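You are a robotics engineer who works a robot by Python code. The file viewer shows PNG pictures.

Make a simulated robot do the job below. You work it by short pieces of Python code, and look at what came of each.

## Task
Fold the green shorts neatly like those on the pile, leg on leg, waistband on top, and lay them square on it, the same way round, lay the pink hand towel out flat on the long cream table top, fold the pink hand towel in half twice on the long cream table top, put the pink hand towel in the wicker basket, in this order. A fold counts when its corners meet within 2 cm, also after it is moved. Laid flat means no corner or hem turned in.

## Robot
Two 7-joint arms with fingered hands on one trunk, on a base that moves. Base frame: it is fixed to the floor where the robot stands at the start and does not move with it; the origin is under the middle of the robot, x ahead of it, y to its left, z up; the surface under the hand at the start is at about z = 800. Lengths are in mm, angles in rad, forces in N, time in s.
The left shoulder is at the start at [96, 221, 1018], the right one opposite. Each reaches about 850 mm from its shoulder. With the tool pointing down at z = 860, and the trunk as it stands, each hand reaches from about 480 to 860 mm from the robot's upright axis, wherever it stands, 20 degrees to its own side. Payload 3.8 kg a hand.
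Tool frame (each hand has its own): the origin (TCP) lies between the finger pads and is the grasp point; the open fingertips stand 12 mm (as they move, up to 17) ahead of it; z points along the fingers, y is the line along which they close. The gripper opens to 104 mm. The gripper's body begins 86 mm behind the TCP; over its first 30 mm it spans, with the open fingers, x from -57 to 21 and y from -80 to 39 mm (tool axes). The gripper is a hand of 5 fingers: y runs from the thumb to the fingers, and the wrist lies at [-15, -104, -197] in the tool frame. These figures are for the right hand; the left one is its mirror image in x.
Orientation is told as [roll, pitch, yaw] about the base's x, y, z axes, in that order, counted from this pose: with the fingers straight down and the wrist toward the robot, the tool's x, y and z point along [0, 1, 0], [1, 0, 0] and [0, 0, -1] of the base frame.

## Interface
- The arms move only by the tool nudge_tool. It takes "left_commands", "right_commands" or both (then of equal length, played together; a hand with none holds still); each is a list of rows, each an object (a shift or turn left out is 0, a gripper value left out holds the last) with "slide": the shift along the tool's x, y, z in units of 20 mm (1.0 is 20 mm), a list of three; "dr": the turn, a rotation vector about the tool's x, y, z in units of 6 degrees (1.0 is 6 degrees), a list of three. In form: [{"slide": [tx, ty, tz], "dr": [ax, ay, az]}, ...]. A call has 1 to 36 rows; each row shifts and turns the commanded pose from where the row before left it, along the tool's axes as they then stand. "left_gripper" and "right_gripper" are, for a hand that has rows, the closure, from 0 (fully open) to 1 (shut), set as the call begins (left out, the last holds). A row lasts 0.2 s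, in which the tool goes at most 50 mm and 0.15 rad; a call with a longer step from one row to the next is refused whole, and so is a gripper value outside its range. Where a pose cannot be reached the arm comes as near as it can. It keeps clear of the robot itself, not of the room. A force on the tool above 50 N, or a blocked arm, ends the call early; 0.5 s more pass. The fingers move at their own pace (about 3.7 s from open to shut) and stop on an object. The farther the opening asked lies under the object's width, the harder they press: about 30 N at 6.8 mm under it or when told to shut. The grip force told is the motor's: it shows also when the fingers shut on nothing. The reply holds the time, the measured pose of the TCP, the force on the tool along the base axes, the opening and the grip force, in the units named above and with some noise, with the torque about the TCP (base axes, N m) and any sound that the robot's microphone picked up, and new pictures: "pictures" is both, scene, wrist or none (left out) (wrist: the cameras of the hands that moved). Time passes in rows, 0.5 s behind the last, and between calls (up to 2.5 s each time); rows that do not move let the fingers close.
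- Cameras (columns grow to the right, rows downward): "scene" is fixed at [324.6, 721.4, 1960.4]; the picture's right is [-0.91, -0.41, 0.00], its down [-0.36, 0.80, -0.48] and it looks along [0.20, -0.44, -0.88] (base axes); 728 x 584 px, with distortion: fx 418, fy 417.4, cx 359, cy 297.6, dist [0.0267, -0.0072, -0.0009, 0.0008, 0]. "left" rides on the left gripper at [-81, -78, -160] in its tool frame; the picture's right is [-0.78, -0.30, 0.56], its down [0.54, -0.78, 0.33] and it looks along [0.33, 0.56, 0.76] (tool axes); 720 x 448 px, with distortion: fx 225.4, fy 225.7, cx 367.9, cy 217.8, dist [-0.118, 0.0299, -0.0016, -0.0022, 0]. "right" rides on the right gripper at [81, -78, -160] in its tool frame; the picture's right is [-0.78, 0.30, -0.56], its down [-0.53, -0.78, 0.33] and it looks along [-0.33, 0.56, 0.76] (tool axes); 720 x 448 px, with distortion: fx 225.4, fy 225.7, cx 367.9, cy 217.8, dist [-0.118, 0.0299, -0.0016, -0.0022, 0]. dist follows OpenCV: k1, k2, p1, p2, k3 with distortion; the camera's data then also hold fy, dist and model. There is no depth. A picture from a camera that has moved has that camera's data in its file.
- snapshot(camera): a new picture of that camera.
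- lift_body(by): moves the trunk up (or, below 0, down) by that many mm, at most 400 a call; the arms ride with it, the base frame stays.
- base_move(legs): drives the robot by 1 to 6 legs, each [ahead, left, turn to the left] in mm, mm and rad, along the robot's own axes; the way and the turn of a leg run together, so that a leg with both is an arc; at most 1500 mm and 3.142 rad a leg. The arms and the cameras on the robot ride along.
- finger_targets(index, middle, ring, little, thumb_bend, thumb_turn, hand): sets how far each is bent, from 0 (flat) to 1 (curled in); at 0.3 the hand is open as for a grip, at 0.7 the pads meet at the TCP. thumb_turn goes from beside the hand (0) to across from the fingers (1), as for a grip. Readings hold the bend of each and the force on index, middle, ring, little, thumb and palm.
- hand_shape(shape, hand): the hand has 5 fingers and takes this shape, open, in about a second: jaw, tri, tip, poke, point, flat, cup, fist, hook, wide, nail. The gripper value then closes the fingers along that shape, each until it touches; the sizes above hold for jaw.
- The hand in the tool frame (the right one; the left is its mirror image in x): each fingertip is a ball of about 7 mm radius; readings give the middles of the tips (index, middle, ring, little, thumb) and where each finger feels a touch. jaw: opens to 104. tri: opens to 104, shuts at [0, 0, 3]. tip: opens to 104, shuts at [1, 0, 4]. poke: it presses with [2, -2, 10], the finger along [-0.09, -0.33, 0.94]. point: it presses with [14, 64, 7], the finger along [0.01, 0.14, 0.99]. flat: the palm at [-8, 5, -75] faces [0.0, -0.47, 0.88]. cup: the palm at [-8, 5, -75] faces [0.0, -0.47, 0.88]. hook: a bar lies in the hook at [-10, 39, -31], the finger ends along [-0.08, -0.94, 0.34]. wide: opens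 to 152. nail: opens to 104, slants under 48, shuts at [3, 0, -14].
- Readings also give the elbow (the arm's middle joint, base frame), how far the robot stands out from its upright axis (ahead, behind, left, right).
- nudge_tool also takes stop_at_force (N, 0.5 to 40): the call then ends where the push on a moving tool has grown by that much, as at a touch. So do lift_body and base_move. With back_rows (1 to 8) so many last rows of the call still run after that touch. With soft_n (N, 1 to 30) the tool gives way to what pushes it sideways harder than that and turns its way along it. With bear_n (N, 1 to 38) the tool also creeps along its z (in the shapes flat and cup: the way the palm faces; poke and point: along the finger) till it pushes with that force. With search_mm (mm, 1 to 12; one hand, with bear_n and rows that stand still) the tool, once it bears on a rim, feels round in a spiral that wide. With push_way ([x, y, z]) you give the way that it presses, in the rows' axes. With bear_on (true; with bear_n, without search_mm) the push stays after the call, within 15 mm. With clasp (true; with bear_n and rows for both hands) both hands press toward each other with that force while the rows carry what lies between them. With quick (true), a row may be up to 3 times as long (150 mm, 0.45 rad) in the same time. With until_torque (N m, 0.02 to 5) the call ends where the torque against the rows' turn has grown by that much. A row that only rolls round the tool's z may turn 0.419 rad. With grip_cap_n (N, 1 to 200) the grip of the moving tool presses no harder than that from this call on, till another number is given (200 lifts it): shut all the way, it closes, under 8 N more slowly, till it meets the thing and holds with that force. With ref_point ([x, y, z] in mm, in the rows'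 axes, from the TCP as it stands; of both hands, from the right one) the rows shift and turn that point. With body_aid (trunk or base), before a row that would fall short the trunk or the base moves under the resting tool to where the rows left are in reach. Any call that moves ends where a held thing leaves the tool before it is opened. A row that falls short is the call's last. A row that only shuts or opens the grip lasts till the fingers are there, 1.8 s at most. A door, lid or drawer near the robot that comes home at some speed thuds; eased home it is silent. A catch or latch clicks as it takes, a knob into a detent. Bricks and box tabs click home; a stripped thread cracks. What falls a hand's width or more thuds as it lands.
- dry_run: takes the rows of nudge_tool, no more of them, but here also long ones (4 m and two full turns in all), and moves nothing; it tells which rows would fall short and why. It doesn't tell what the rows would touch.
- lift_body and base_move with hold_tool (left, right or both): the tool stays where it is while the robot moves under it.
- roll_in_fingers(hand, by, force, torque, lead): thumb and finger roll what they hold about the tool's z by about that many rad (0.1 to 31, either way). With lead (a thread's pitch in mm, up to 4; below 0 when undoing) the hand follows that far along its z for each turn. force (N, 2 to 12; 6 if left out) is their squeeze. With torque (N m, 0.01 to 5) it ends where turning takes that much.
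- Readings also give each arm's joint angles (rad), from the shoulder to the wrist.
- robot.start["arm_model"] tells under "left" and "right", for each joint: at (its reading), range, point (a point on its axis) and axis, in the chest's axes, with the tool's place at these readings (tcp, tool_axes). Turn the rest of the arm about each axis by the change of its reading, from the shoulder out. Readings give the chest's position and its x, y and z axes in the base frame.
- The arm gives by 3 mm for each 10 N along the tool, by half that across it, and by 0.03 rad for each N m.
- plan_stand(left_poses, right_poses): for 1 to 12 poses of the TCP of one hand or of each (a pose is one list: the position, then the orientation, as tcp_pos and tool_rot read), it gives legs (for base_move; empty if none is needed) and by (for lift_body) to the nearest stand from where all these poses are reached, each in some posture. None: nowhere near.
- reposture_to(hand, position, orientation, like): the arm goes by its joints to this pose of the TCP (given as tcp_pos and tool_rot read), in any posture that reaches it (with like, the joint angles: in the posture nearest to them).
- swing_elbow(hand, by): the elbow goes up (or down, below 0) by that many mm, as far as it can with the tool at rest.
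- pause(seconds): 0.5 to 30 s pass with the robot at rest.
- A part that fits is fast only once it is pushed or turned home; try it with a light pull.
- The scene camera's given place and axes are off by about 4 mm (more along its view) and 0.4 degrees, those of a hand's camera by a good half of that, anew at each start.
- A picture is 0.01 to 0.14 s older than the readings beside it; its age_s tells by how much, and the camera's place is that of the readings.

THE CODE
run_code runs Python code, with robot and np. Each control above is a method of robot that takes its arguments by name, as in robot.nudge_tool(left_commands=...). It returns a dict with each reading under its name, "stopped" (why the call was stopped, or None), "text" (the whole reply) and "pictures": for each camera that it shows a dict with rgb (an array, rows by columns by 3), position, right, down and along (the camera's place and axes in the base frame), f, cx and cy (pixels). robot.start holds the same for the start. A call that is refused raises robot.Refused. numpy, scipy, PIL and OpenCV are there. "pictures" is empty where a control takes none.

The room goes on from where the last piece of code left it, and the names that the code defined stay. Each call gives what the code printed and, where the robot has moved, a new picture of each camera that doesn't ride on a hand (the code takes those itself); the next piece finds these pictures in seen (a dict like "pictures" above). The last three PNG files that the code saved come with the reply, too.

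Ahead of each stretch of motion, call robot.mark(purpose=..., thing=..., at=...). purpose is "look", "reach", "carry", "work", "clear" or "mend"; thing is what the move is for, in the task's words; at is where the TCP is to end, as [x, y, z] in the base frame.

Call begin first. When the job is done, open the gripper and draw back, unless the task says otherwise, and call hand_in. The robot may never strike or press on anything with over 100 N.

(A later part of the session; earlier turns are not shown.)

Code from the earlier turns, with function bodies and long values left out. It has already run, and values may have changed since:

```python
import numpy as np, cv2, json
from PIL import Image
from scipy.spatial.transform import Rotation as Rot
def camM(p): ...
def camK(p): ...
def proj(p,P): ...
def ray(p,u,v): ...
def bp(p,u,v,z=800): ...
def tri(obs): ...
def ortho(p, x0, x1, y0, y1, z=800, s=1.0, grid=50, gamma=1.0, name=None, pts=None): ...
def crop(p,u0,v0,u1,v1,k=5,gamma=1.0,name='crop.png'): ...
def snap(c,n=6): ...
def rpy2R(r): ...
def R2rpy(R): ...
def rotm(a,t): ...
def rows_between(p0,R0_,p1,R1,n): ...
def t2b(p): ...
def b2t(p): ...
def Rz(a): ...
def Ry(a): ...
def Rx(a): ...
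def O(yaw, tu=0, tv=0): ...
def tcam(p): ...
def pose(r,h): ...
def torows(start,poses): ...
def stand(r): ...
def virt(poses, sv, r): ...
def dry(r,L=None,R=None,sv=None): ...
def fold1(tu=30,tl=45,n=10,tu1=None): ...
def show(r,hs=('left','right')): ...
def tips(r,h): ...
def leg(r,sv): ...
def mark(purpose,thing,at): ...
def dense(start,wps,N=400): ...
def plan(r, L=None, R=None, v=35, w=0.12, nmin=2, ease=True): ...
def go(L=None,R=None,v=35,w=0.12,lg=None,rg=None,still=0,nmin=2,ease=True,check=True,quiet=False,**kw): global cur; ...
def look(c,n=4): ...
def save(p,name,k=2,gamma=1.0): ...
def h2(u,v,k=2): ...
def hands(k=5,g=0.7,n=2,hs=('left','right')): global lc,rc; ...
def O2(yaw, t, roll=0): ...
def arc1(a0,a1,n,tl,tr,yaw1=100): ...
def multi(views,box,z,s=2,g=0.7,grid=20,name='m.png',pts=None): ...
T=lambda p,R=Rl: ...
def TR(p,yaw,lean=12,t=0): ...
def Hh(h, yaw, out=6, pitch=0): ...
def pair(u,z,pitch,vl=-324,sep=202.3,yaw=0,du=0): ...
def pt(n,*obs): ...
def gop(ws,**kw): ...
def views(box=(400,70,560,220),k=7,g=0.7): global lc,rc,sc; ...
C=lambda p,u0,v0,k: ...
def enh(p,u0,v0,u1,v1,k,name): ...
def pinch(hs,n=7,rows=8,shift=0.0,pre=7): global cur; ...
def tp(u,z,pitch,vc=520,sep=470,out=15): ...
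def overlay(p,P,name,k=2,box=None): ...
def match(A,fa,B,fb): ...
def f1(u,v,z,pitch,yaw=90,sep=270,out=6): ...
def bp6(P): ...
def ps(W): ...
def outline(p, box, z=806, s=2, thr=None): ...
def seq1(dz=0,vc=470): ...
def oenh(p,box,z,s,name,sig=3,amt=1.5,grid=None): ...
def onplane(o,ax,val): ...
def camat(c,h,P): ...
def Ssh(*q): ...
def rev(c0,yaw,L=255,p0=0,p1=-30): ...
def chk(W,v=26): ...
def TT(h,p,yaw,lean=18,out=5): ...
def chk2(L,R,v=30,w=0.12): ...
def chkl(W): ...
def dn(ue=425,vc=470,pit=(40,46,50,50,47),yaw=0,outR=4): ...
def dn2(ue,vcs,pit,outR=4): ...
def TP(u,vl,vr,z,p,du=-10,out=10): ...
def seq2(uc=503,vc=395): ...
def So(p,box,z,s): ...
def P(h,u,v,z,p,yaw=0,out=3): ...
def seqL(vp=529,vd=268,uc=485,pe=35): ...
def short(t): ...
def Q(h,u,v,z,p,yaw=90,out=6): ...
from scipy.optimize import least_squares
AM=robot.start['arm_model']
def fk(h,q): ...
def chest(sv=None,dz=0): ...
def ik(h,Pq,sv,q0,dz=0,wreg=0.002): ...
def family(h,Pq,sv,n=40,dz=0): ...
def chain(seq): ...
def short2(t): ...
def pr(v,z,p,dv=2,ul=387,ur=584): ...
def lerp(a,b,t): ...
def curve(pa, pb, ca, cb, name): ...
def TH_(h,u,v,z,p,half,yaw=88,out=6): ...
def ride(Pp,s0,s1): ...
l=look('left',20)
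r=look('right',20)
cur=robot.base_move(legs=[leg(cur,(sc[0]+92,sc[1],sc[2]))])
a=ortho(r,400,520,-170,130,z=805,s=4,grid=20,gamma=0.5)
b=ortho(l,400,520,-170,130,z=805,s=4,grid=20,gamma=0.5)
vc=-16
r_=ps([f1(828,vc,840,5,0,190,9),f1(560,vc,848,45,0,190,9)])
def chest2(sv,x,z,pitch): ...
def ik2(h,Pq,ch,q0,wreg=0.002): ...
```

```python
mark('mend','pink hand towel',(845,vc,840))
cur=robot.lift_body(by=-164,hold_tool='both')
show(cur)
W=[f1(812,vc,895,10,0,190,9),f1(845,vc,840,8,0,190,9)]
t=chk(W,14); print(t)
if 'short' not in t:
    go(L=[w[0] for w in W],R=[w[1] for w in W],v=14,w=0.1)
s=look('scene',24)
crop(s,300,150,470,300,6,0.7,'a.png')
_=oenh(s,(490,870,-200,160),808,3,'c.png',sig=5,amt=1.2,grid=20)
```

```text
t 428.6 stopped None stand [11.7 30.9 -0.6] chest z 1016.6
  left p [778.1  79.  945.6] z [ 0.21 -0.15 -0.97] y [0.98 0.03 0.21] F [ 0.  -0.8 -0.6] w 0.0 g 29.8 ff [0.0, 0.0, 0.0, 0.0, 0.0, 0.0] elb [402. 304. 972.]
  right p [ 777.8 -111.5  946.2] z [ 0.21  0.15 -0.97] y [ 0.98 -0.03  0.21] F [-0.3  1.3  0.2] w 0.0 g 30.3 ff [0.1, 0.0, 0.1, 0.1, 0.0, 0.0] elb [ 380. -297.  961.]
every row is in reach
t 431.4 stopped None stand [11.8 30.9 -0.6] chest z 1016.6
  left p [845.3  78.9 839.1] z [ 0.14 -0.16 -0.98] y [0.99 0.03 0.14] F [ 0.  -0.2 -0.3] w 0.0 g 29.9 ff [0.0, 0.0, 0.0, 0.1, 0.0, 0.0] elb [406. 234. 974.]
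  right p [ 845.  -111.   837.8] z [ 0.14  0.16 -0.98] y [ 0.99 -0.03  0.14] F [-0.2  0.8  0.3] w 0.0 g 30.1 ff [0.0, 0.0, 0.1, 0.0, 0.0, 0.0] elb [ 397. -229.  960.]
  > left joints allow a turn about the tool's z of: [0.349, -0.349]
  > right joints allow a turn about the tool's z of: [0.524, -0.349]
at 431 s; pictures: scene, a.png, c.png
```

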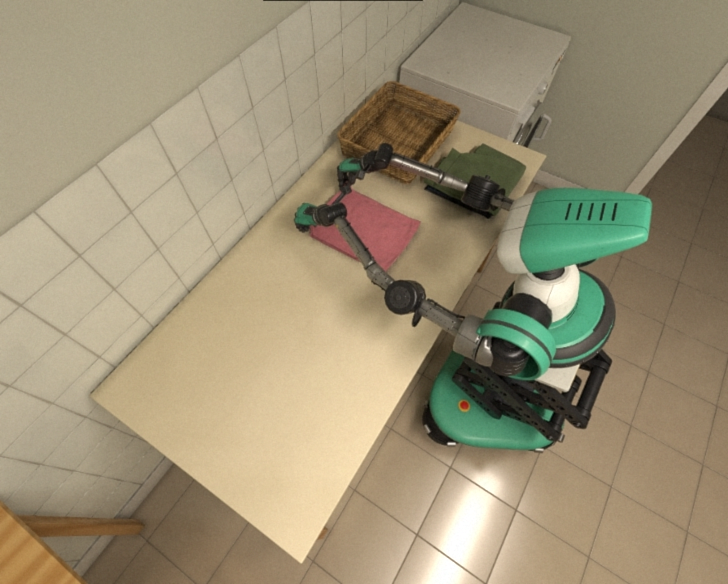

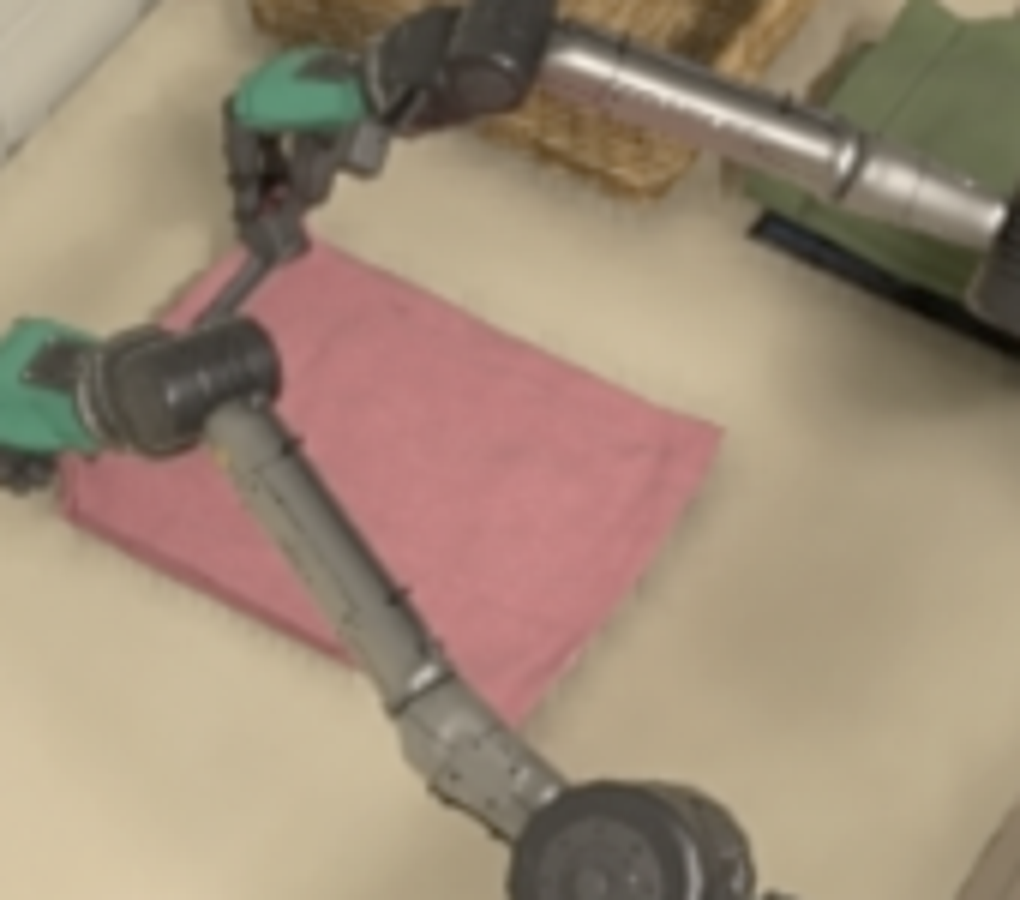

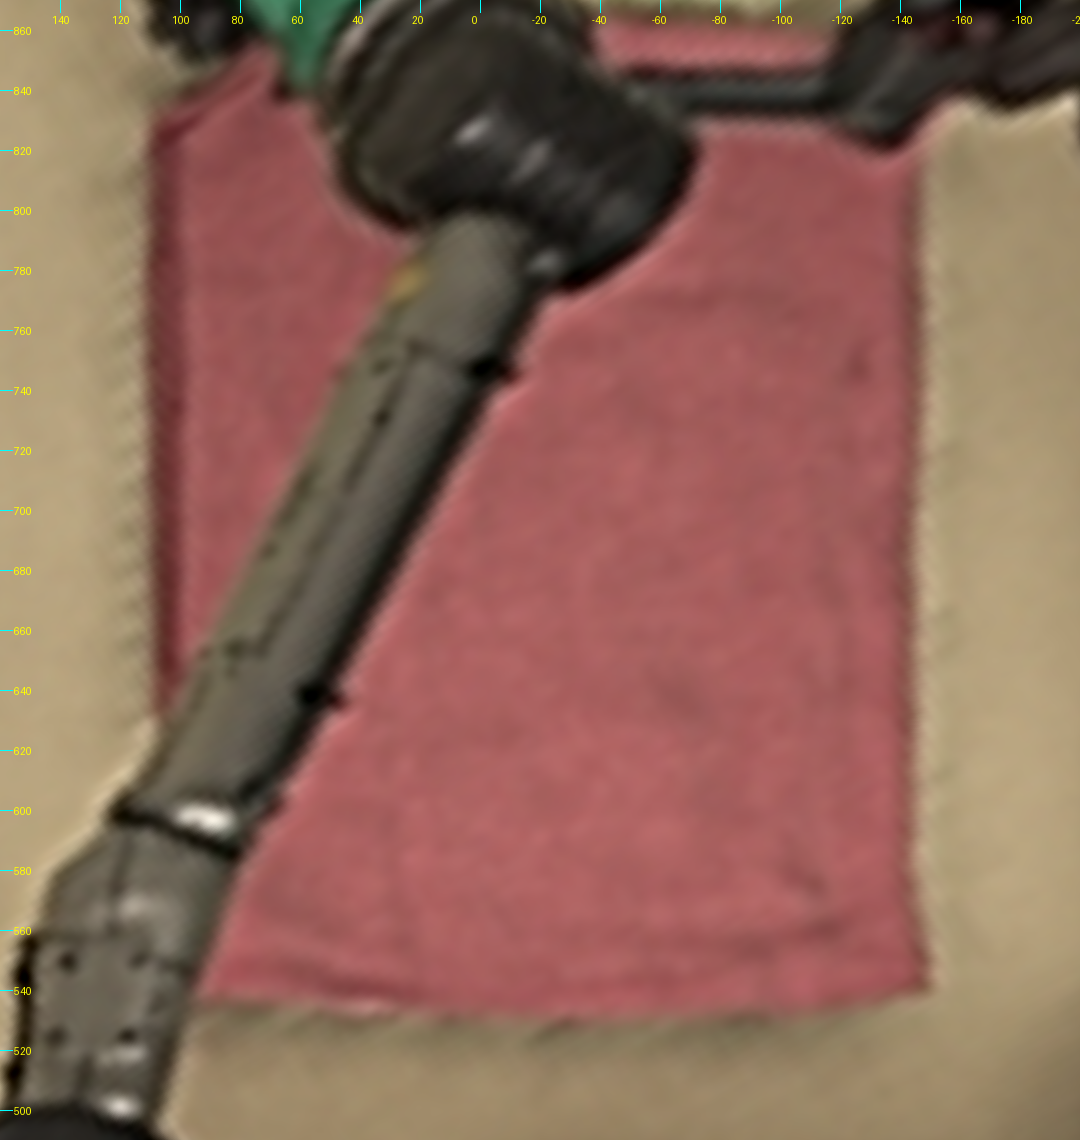

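```python
l=look('left',10); r=look('right',10)
Image.fromarray(np.vstack([l['rgb'],r['rgb']]).astype(np.uint8)).save('b.png')
crop(s,295,205,365,260,14,0.7,'a.png')
crop(s,360,215,430,280,14,0.7,'c.png')
```

```text
at 431 s; pictures: b.png, a.png, c.png
```

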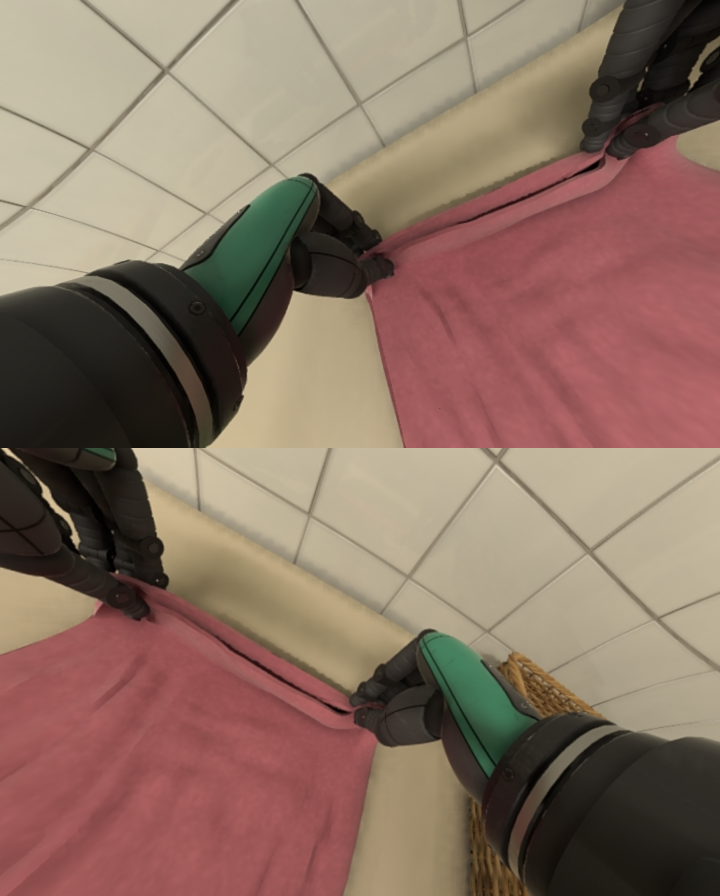

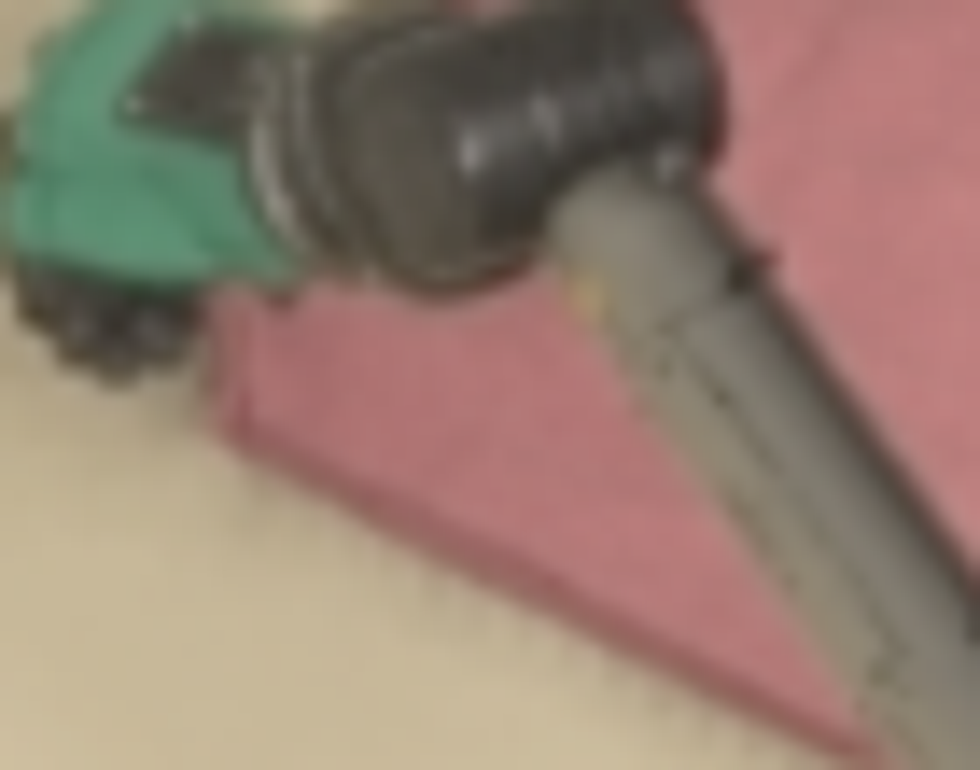

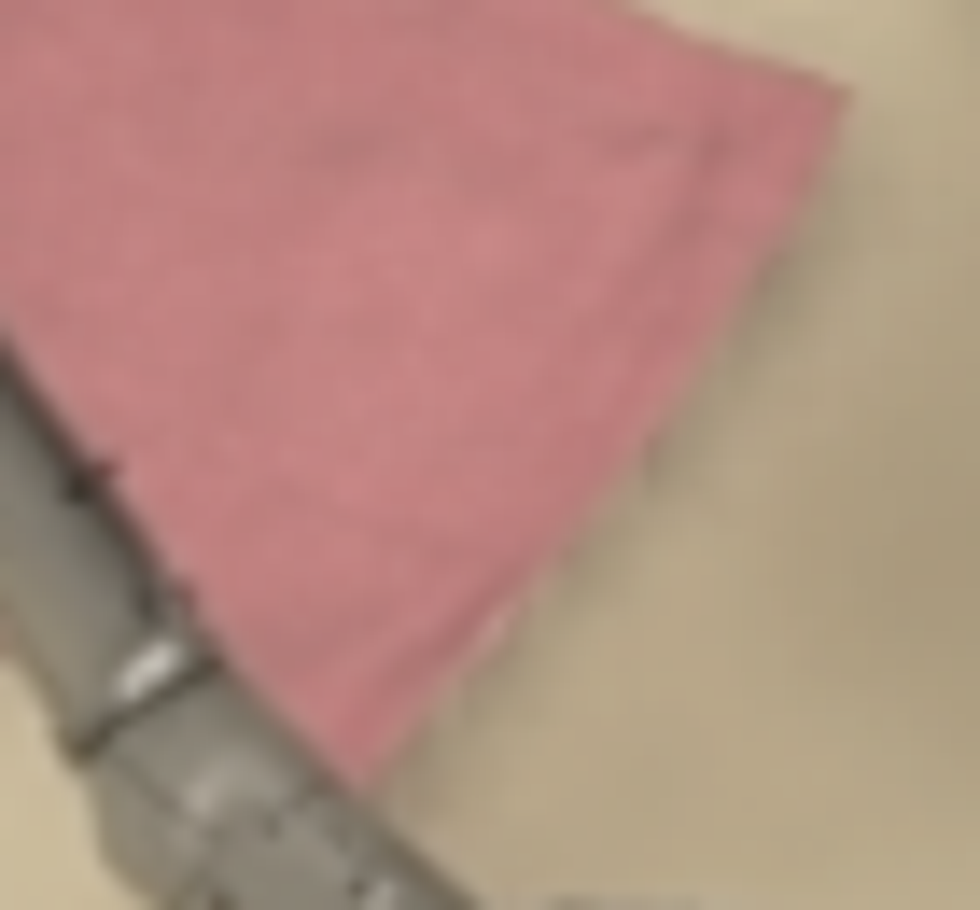

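```python
Pp=f1(872,vc,831,19,0,190,9)
a={h+'_commands':torows(pose(cur,h),[Pp[i]])+[{}] for i,h in enumerate(('left','right'))}
t=robot.dry_run(**a)['text']; print(t[:400]); print(a['left_commands'])
if 'short' not in t:
    s_prev=s
    cur=robot.nudge_tool(**a,quick=True)
    show(cur)
s=look('scene',24)
crop(s,285,200,365,260,12,0.7,'a.png')
_=oenh(s,(510,890,-200,160),808,3,'c.png',sig=5,amt=1.2,grid=20)
```

```text
every row is in reach
left fingertips at the last pose, as now bent (base frame): [[881.0, -57.0, 829.0], [881.0, -37.0, 825.0], [879.0, -21.0, 825.0], [879.0, -4.0, 836.0], [866.0, -52.0, 824.0]]
right fingertips at the last pose, as now bent (base frame): [[854.0, -230.0, 829.0], [851.0, -250.0, 826.0], [842.0, -264.0, 827.0], [837.0, -280.0, 836.0], [841.0, -237.0, 826.0]]
[{'slide': [0.06698486722126276, 1.264330515823578, 0.5854104300498889], 'dr': [-1.7983908554938528, 0.0340337512887113, 0.0337506135459353]}, {}]
t 432.4 stopped None stand [11.8 30.9 -0.6] chest z 1016.6
  left p [872.3  78.7 830.6] z [ 0.32 -0.15 -0.94] y [0.95 0.05 0.31] F [-0.3 -0.8  0.6] w 0.0 g 29.9 ff [0.0, 0.1, 0.0, 0.0, 0.1, 0.0] elb [404. 237. 956.]
  right p [ 872.1 -110.7  831.3] z [ 0.32  0.15 -0.94] y [ 0.95 -0.05  0.32] F [-0.3  1.4  1.1] w 0.0 g 30.3 ff [0.0, 0.0, 0.0, 0.0, 0.1, 0.0] elb [ 394. -232.  942.]
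  > left joints allow a turn about the tool's z of: [0.349, -0.349]
  > right joints allow a turn about the tool's z of: [0.698, -0.349]
at 432 s; pictures: scene, a.png, c.png
```

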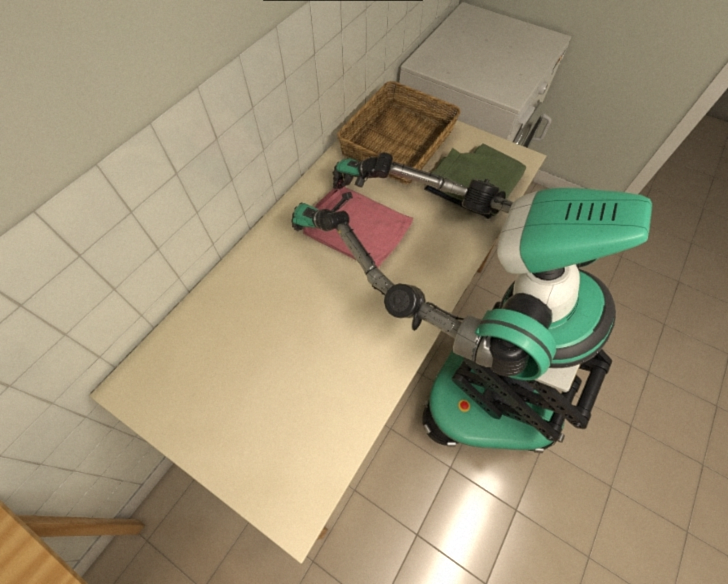

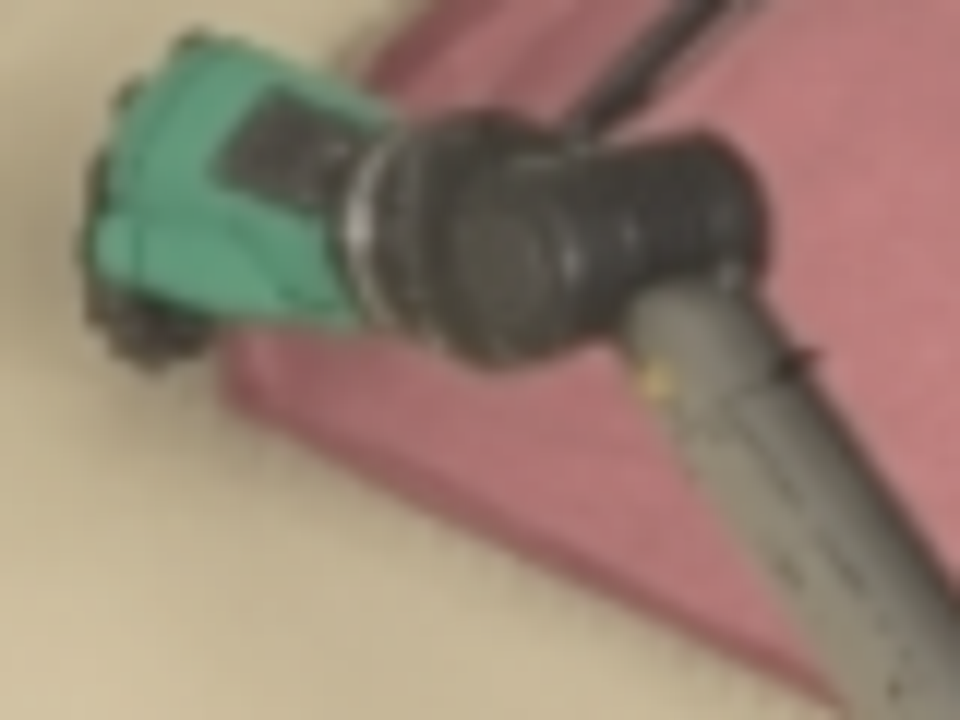

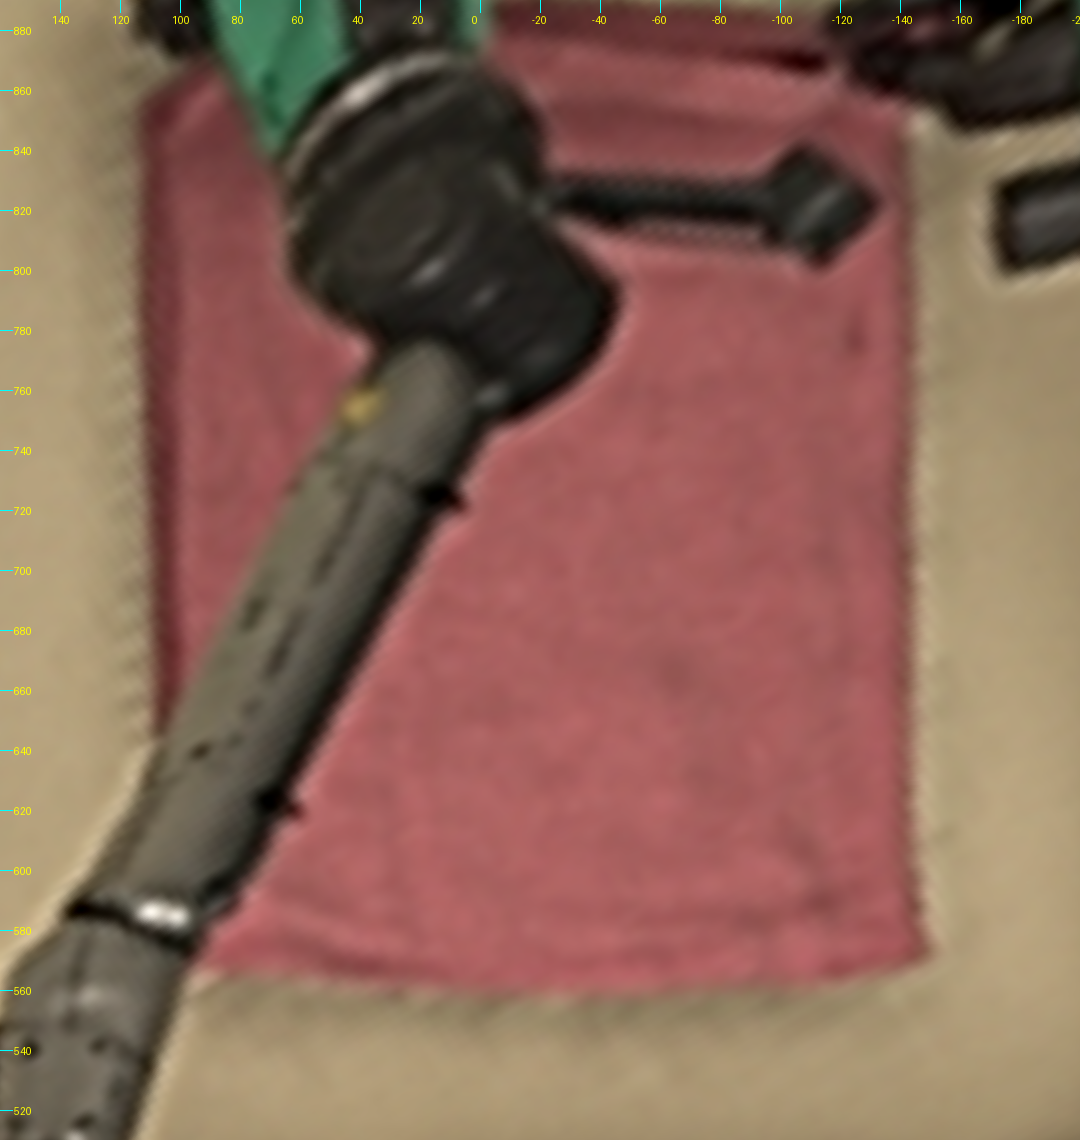

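```python
W=[f1(835,vc,895,16,0,189,9),f1(775,vc,945,18,0,189,9),f1(705,vc,948,27,0,188,9),f1(645,vc,908,38,0,188,9),f1(612,vc,872,47,0,188,9)]
print(chk(W,22))
mark('work','pink hand towel',(585,vc,848))
go(L=[w[0] for w in W],R=[w[1] for w in W],v=22,w=0.1)
l=look('left',12); r=look('right',12); s=look('scene',16)
crop(s,310,160,460,290,7,0.7,'a.png')
Image.fromarray(np.vstack([l['rgb'],r['rgb']]).astype(np.uint8)).save('b.png')
crop(l,340,230,560,400,5,0.5,'c.png')
```

```text
every row is in reach
t 437.8 stopped stopped in row 18 (left hand): the arm was blocked (forearm on something outside); the commanded pose is now the measured one stand [11.5 30.8 -0.6] chest z 1015.4
  left p [612.6  81.2 877. ] z [ 0.74 -0.1  -0.66] y [0.67 0.12 0.73] F [-0.1  0.4  0. ] w 0.0 g 30.1 ff [0.0, 0.0, 0.1, 0.1, 0.0, 0.0] elb [318. 420. 873.]
  right p [ 612.3 -109.2  871.4] z [ 0.73  0.1  -0.68] y [ 0.68 -0.12  0.72] F [0.  0.4 0.2] w 0.0 g 30.2 ff [0.0, 0.0, 0.0, 0.1, 0.0, 0.0] elb [ 237. -412.  858.]
  > left joints allow a turn about the tool's z of: [1.571, -1.571]
  > right joints allow a turn about the tool's z of: [1.745, -1.047]
  > the left forearm leant on something, up to 54 N
  > hardest press of base, trunk or arm so far: 54 N
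  > stops so far: 1
  > stopped in row 18 (left hand): the arm was blocked (forearm on something outside); the commanded pose is now the measured one
at 438 s; hardest press of base, trunk or arm so far: 54 N; pictures: scene, a.png, b.png, c.png
```

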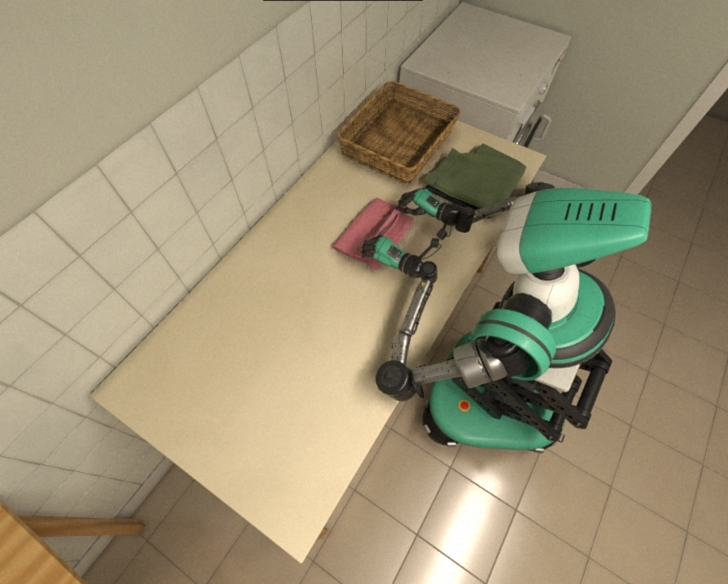

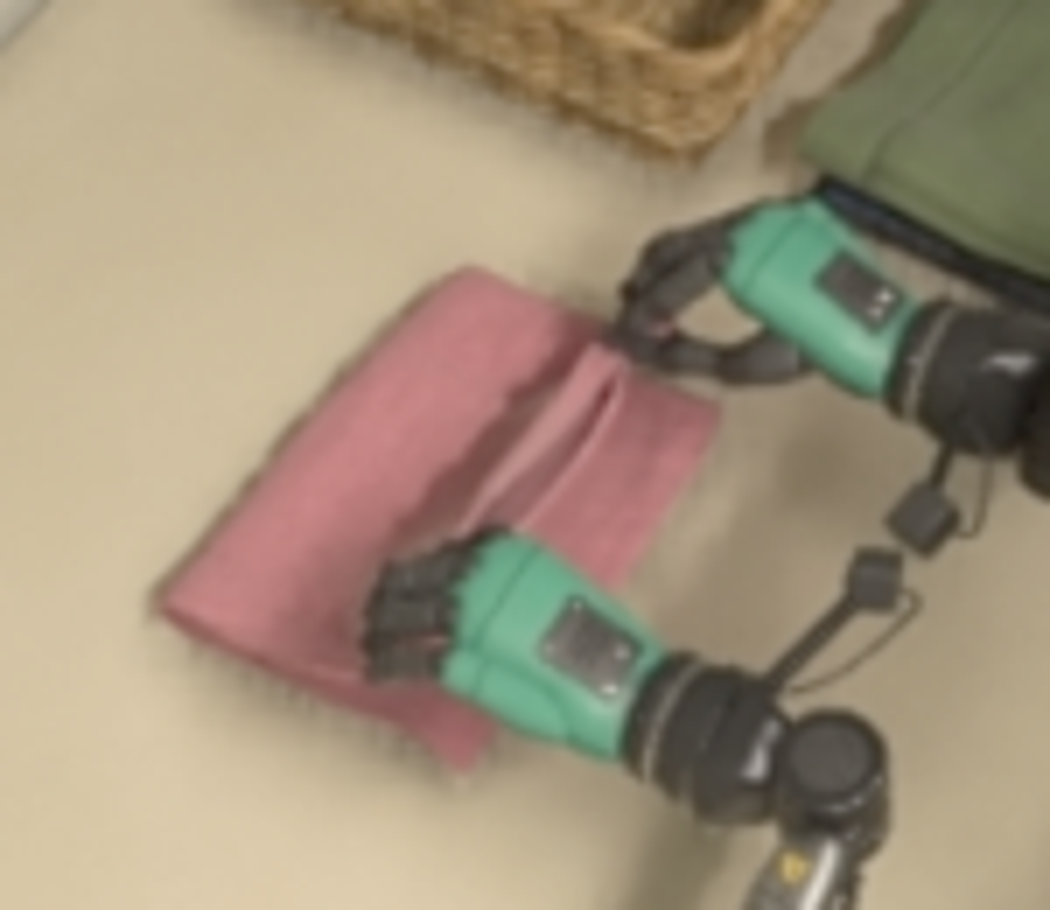

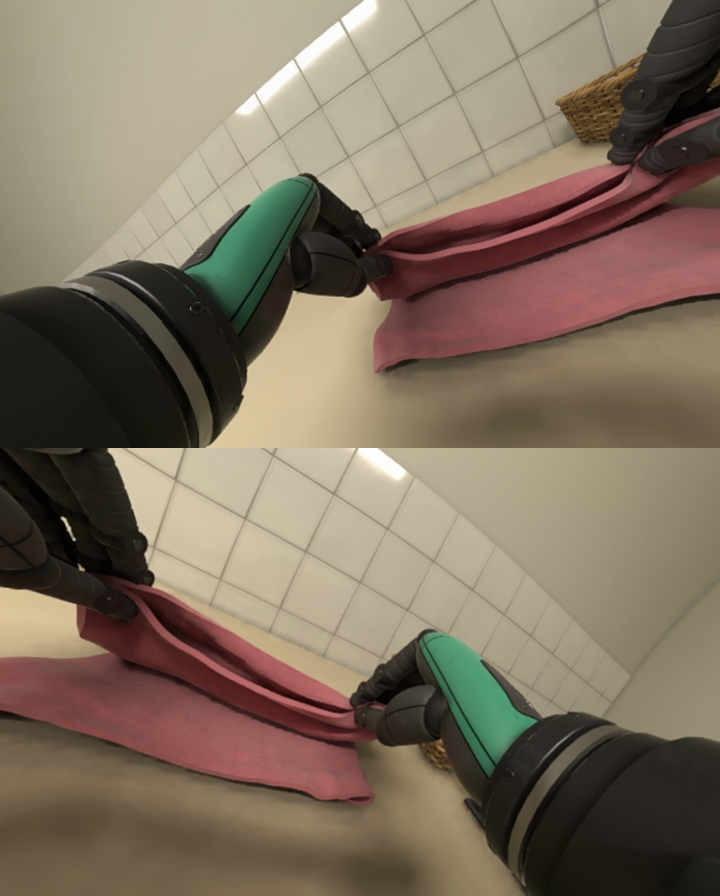

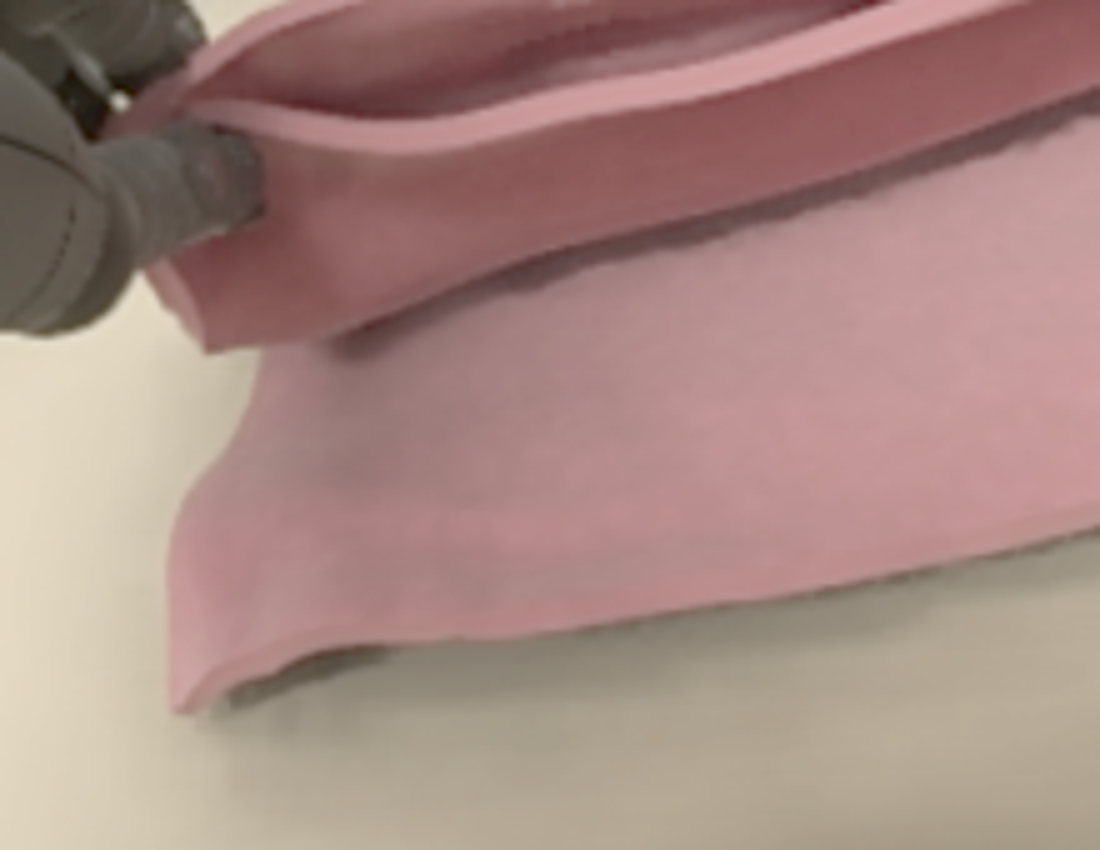

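```python
mark('mend','pink hand towel',(612,81,877))
cur=robot.lift_body(by=160,hold_tool='both')
show(cur)
l=look('left',16); r=look('right',16); s=look('scene',30)
crop(s,335,235,405,285,14,0.7,'a.png')
_=oenh(s,(530,750,20,150),808,5,'c.png',sig=4,amt=1.0,grid=20)
crop(l,355,290,555,390,6,0.4,'b.png')
```

```text
t 440.9 stopped None stand [11.8 30.9 -0.6] chest z 1189.2
  left p [612.6  81.3 876.1] z [ 0.74 -0.1  -0.66] y [0.67 0.12 0.73] F [-0.3 -0.2 -0.4] w 0.0 g 29.8 ff [0.1, 0.0, 0.0, 0.0, 0.0, 0.0] elb [ 253.  387. 1017.]
  right p [ 611.9 -109.5  869.5] z [ 0.73  0.1  -0.68] y [ 0.68 -0.12  0.72] F [0.3 0.8 0.2] w 0.0 g 29.8 ff [0.0, 0.0, 0.0, 0.0, 0.0, 0.1] elb [ 177. -369.  992.]
  > hardest press of base, trunk or arm so far: 54 N
  > stops so far: 1
at 441 s; hardest press of base, trunk or arm so far: 54 N; pictures: scene, a.png, c.png, b.png
```

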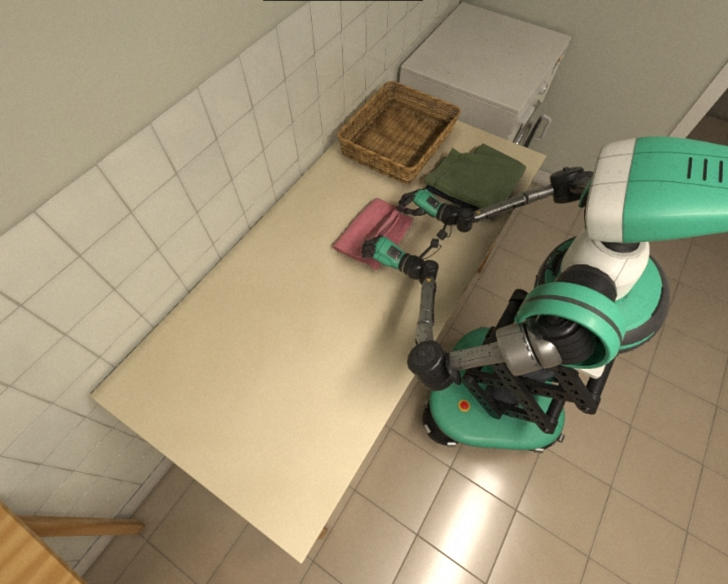

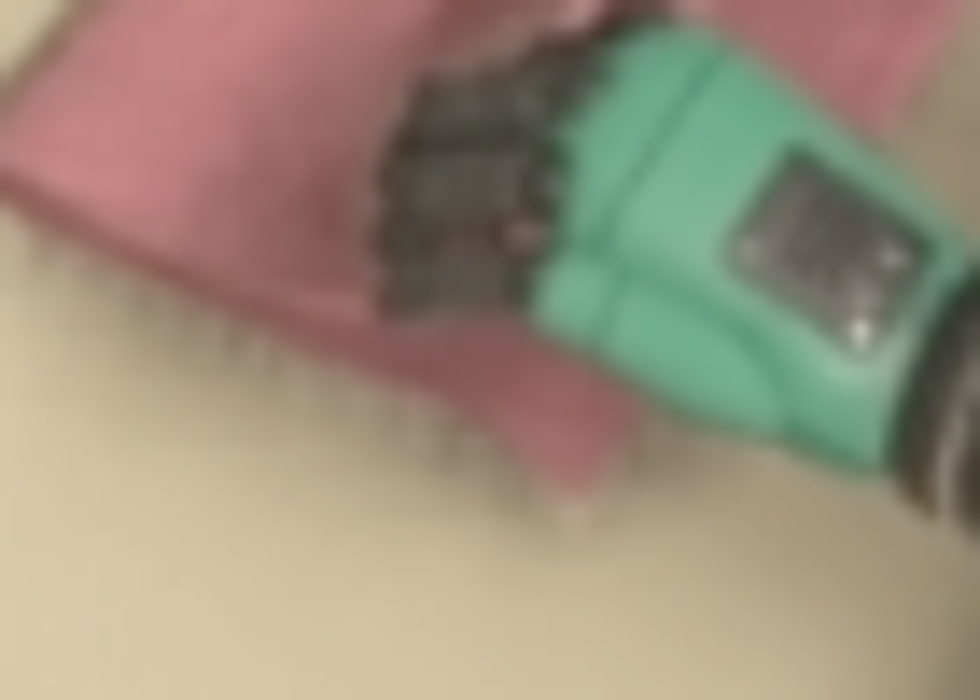

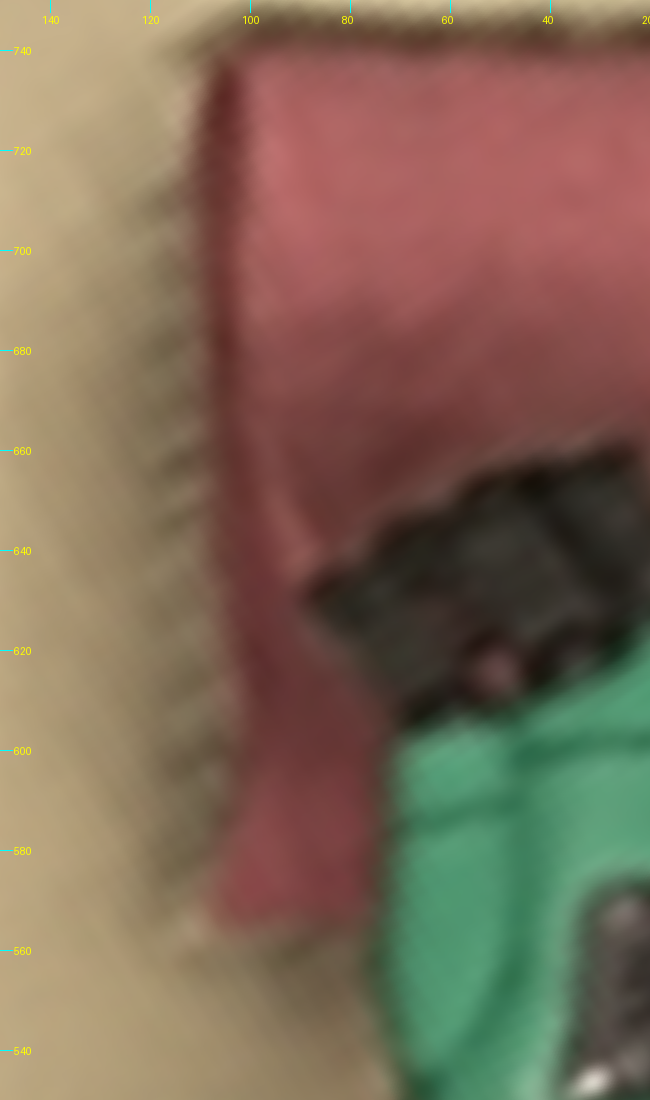

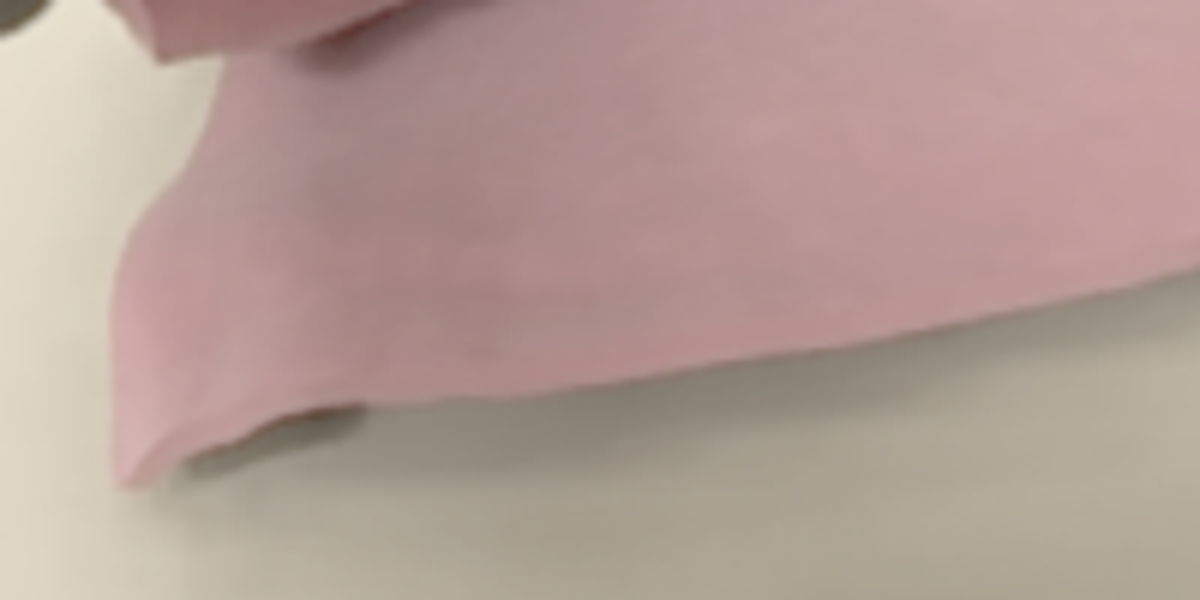

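```python
L=[Q('left',600,80,860,49,0,9),Q('left',590,79,846,51,0,9)]; R=[Q('right',596,-110,858,49,0,9),Q('right',584,-110,844,51,0,9)]
print(chk2(L,R,8,0.08))
mark('work','pink hand towel',(590,79,846))
go(L=L,R=R,v=8,w=0.08)
l=look('left',16); r=look('right',16); s=look('scene',24)
crop(s,320,190,430,285,9,0.7,'a.png')
crop(l,335,215,535,345,6,0.4,'b.png')
crop(r,0,90,220,250,5,0.4,'c.png')
```

```text
7 every row is in reach
t 442.8 stopped None stand [11.8 30.9 -0.6] chest z 1189.1
  left p [589.8  79.6 846. ] z [ 0.78 -0.1  -0.62] y [0.63 0.12 0.77] F [-0.1  0.6 -0.6] w 0.0 g 29.9 ff [0.0, 0.0, 0.0, 0.0, 0.0, 0.0] elb [ 240.  382. 1000.]
  right p [ 584.1 -109.7  845.1] z [ 0.78  0.1  -0.62] y [ 0.63 -0.12  0.77] F [0.2 0.7 0.4] w 0.0 g 30.5 ff [0.0, 0.0, 0.0, 0.0, 0.1, 0.1] elb [ 156. -369.  979.]
  > left joints allow a turn about the tool's z of: [5.76, -2.443]
  > right joints allow a turn about the tool's z of: [2.793, -5.411]
  > hardest press of base, trunk or arm so far: 54 N
  > stops so far: 1
at 443 s; hardest press of base, trunk or arm so far: 54 N; pictures: scene, a.png, b.png, c.png
```

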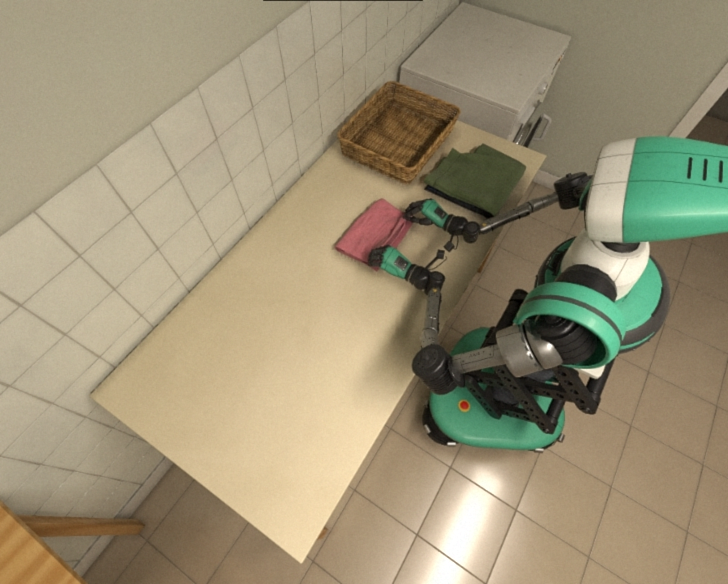

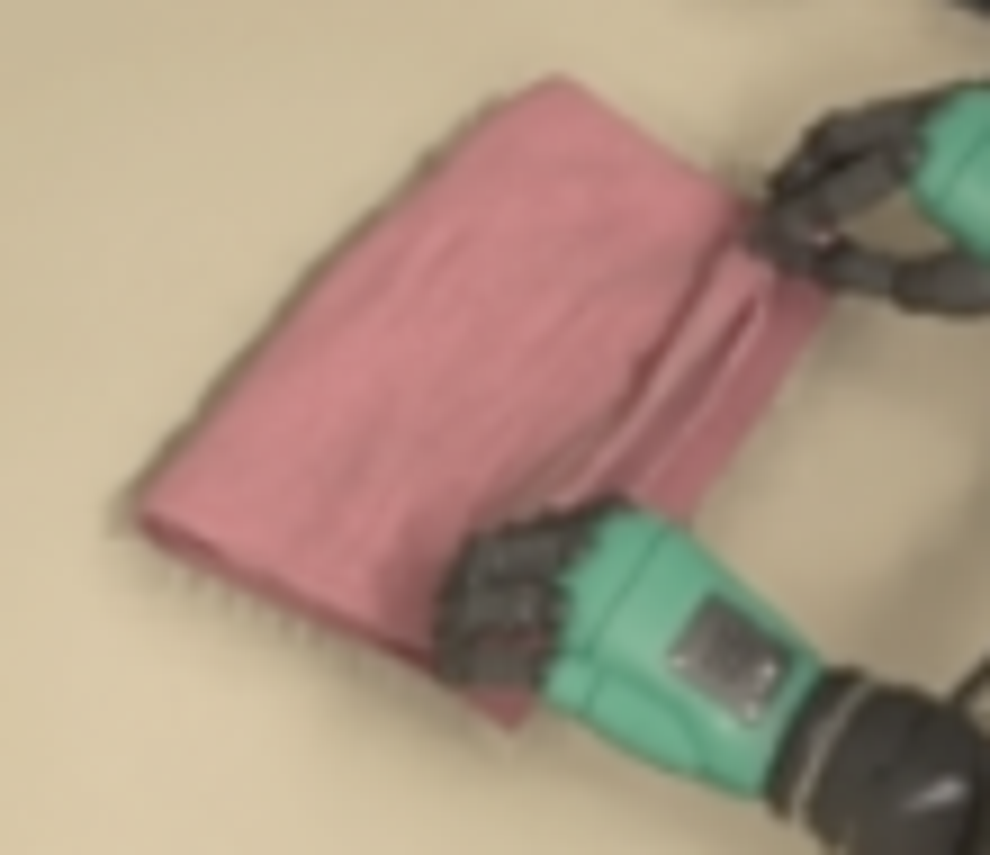

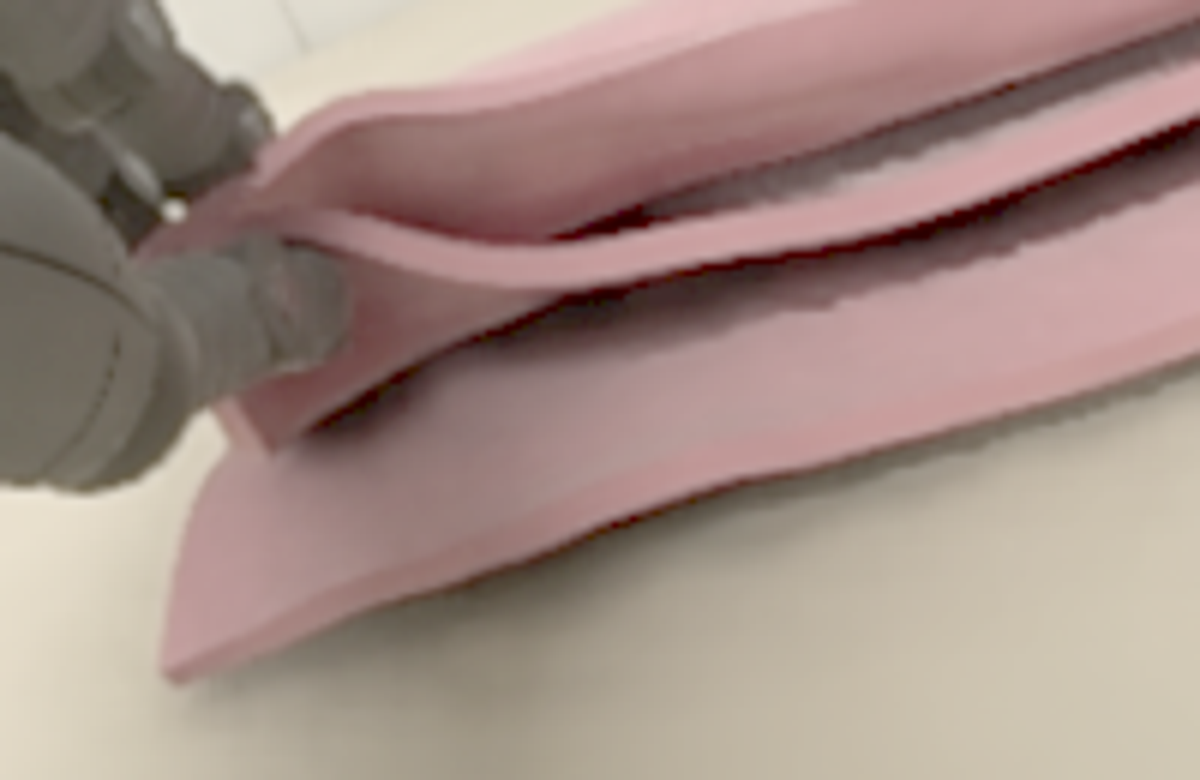

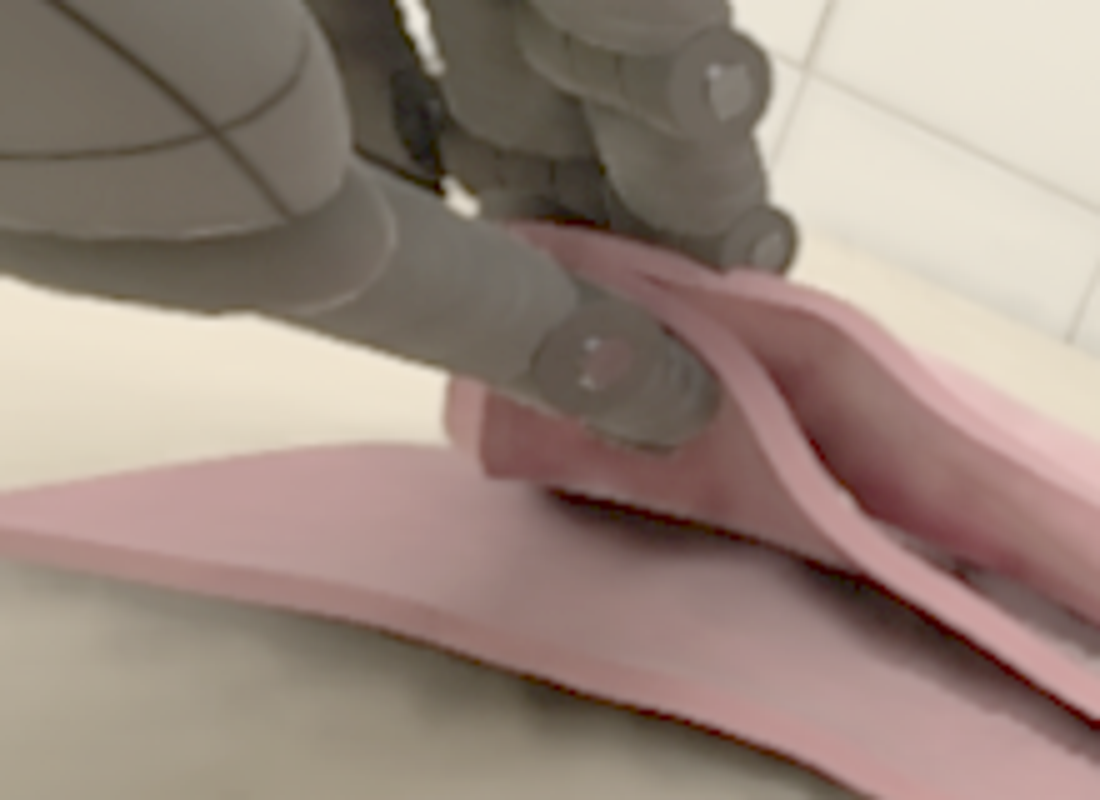

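```python
cl=C(l,335,215,6); cr=C(r,0,90,5); cs=C(s,320,190,9)
pt('B corner',cl(170,672),cs(514,728))
print([onplane(cl(178,685),2,z) for z in (804,808,812)], l['position'].round(0), r['position'].round(0))
print('edge L',[onplane(cl(*q),2,801) for q in [(400,603),(620,527),(900,437),(1190,357)]])
print('edge R',[onplane(cr(*q),2,801) for q in [(100,572),(400,637),(600,700),(800,762)]])
crop(l,480,190,720,310,5,0.4,'a.png'); crop(r,130,210,390,350,5,0.4,'b.png')
_=oenh(s,(530,770,-180,150),812,3,'c.png',sig=4,amt=1.0,grid=20)
```

```text
B corner [563.7 104.7 802.6] [0.7 0.7]
[array([557.1, 101. , 804. ]), array([551.,  97., 808.]), array([544.8,  93. , 812. ])] [416.   8. 896.] [410. -38. 897.]
edge L [array([565.9,  71.4, 801. ]), array([567.8,  41.2, 801. ]), array([567.2,   6.1, 801. ]), array([563.1, -25.8, 801. ])]
edge R [array([572.2, 100. , 801. ]), array([575.5,  79.8, 801. ]), array([575.8,  58.9, 801. ]), array([578. ,  35.1, 801. ])]
at 443 s; hardest press of base, trunk or arm so far: 54 N; pictures: a.png, b.png, c.png
```

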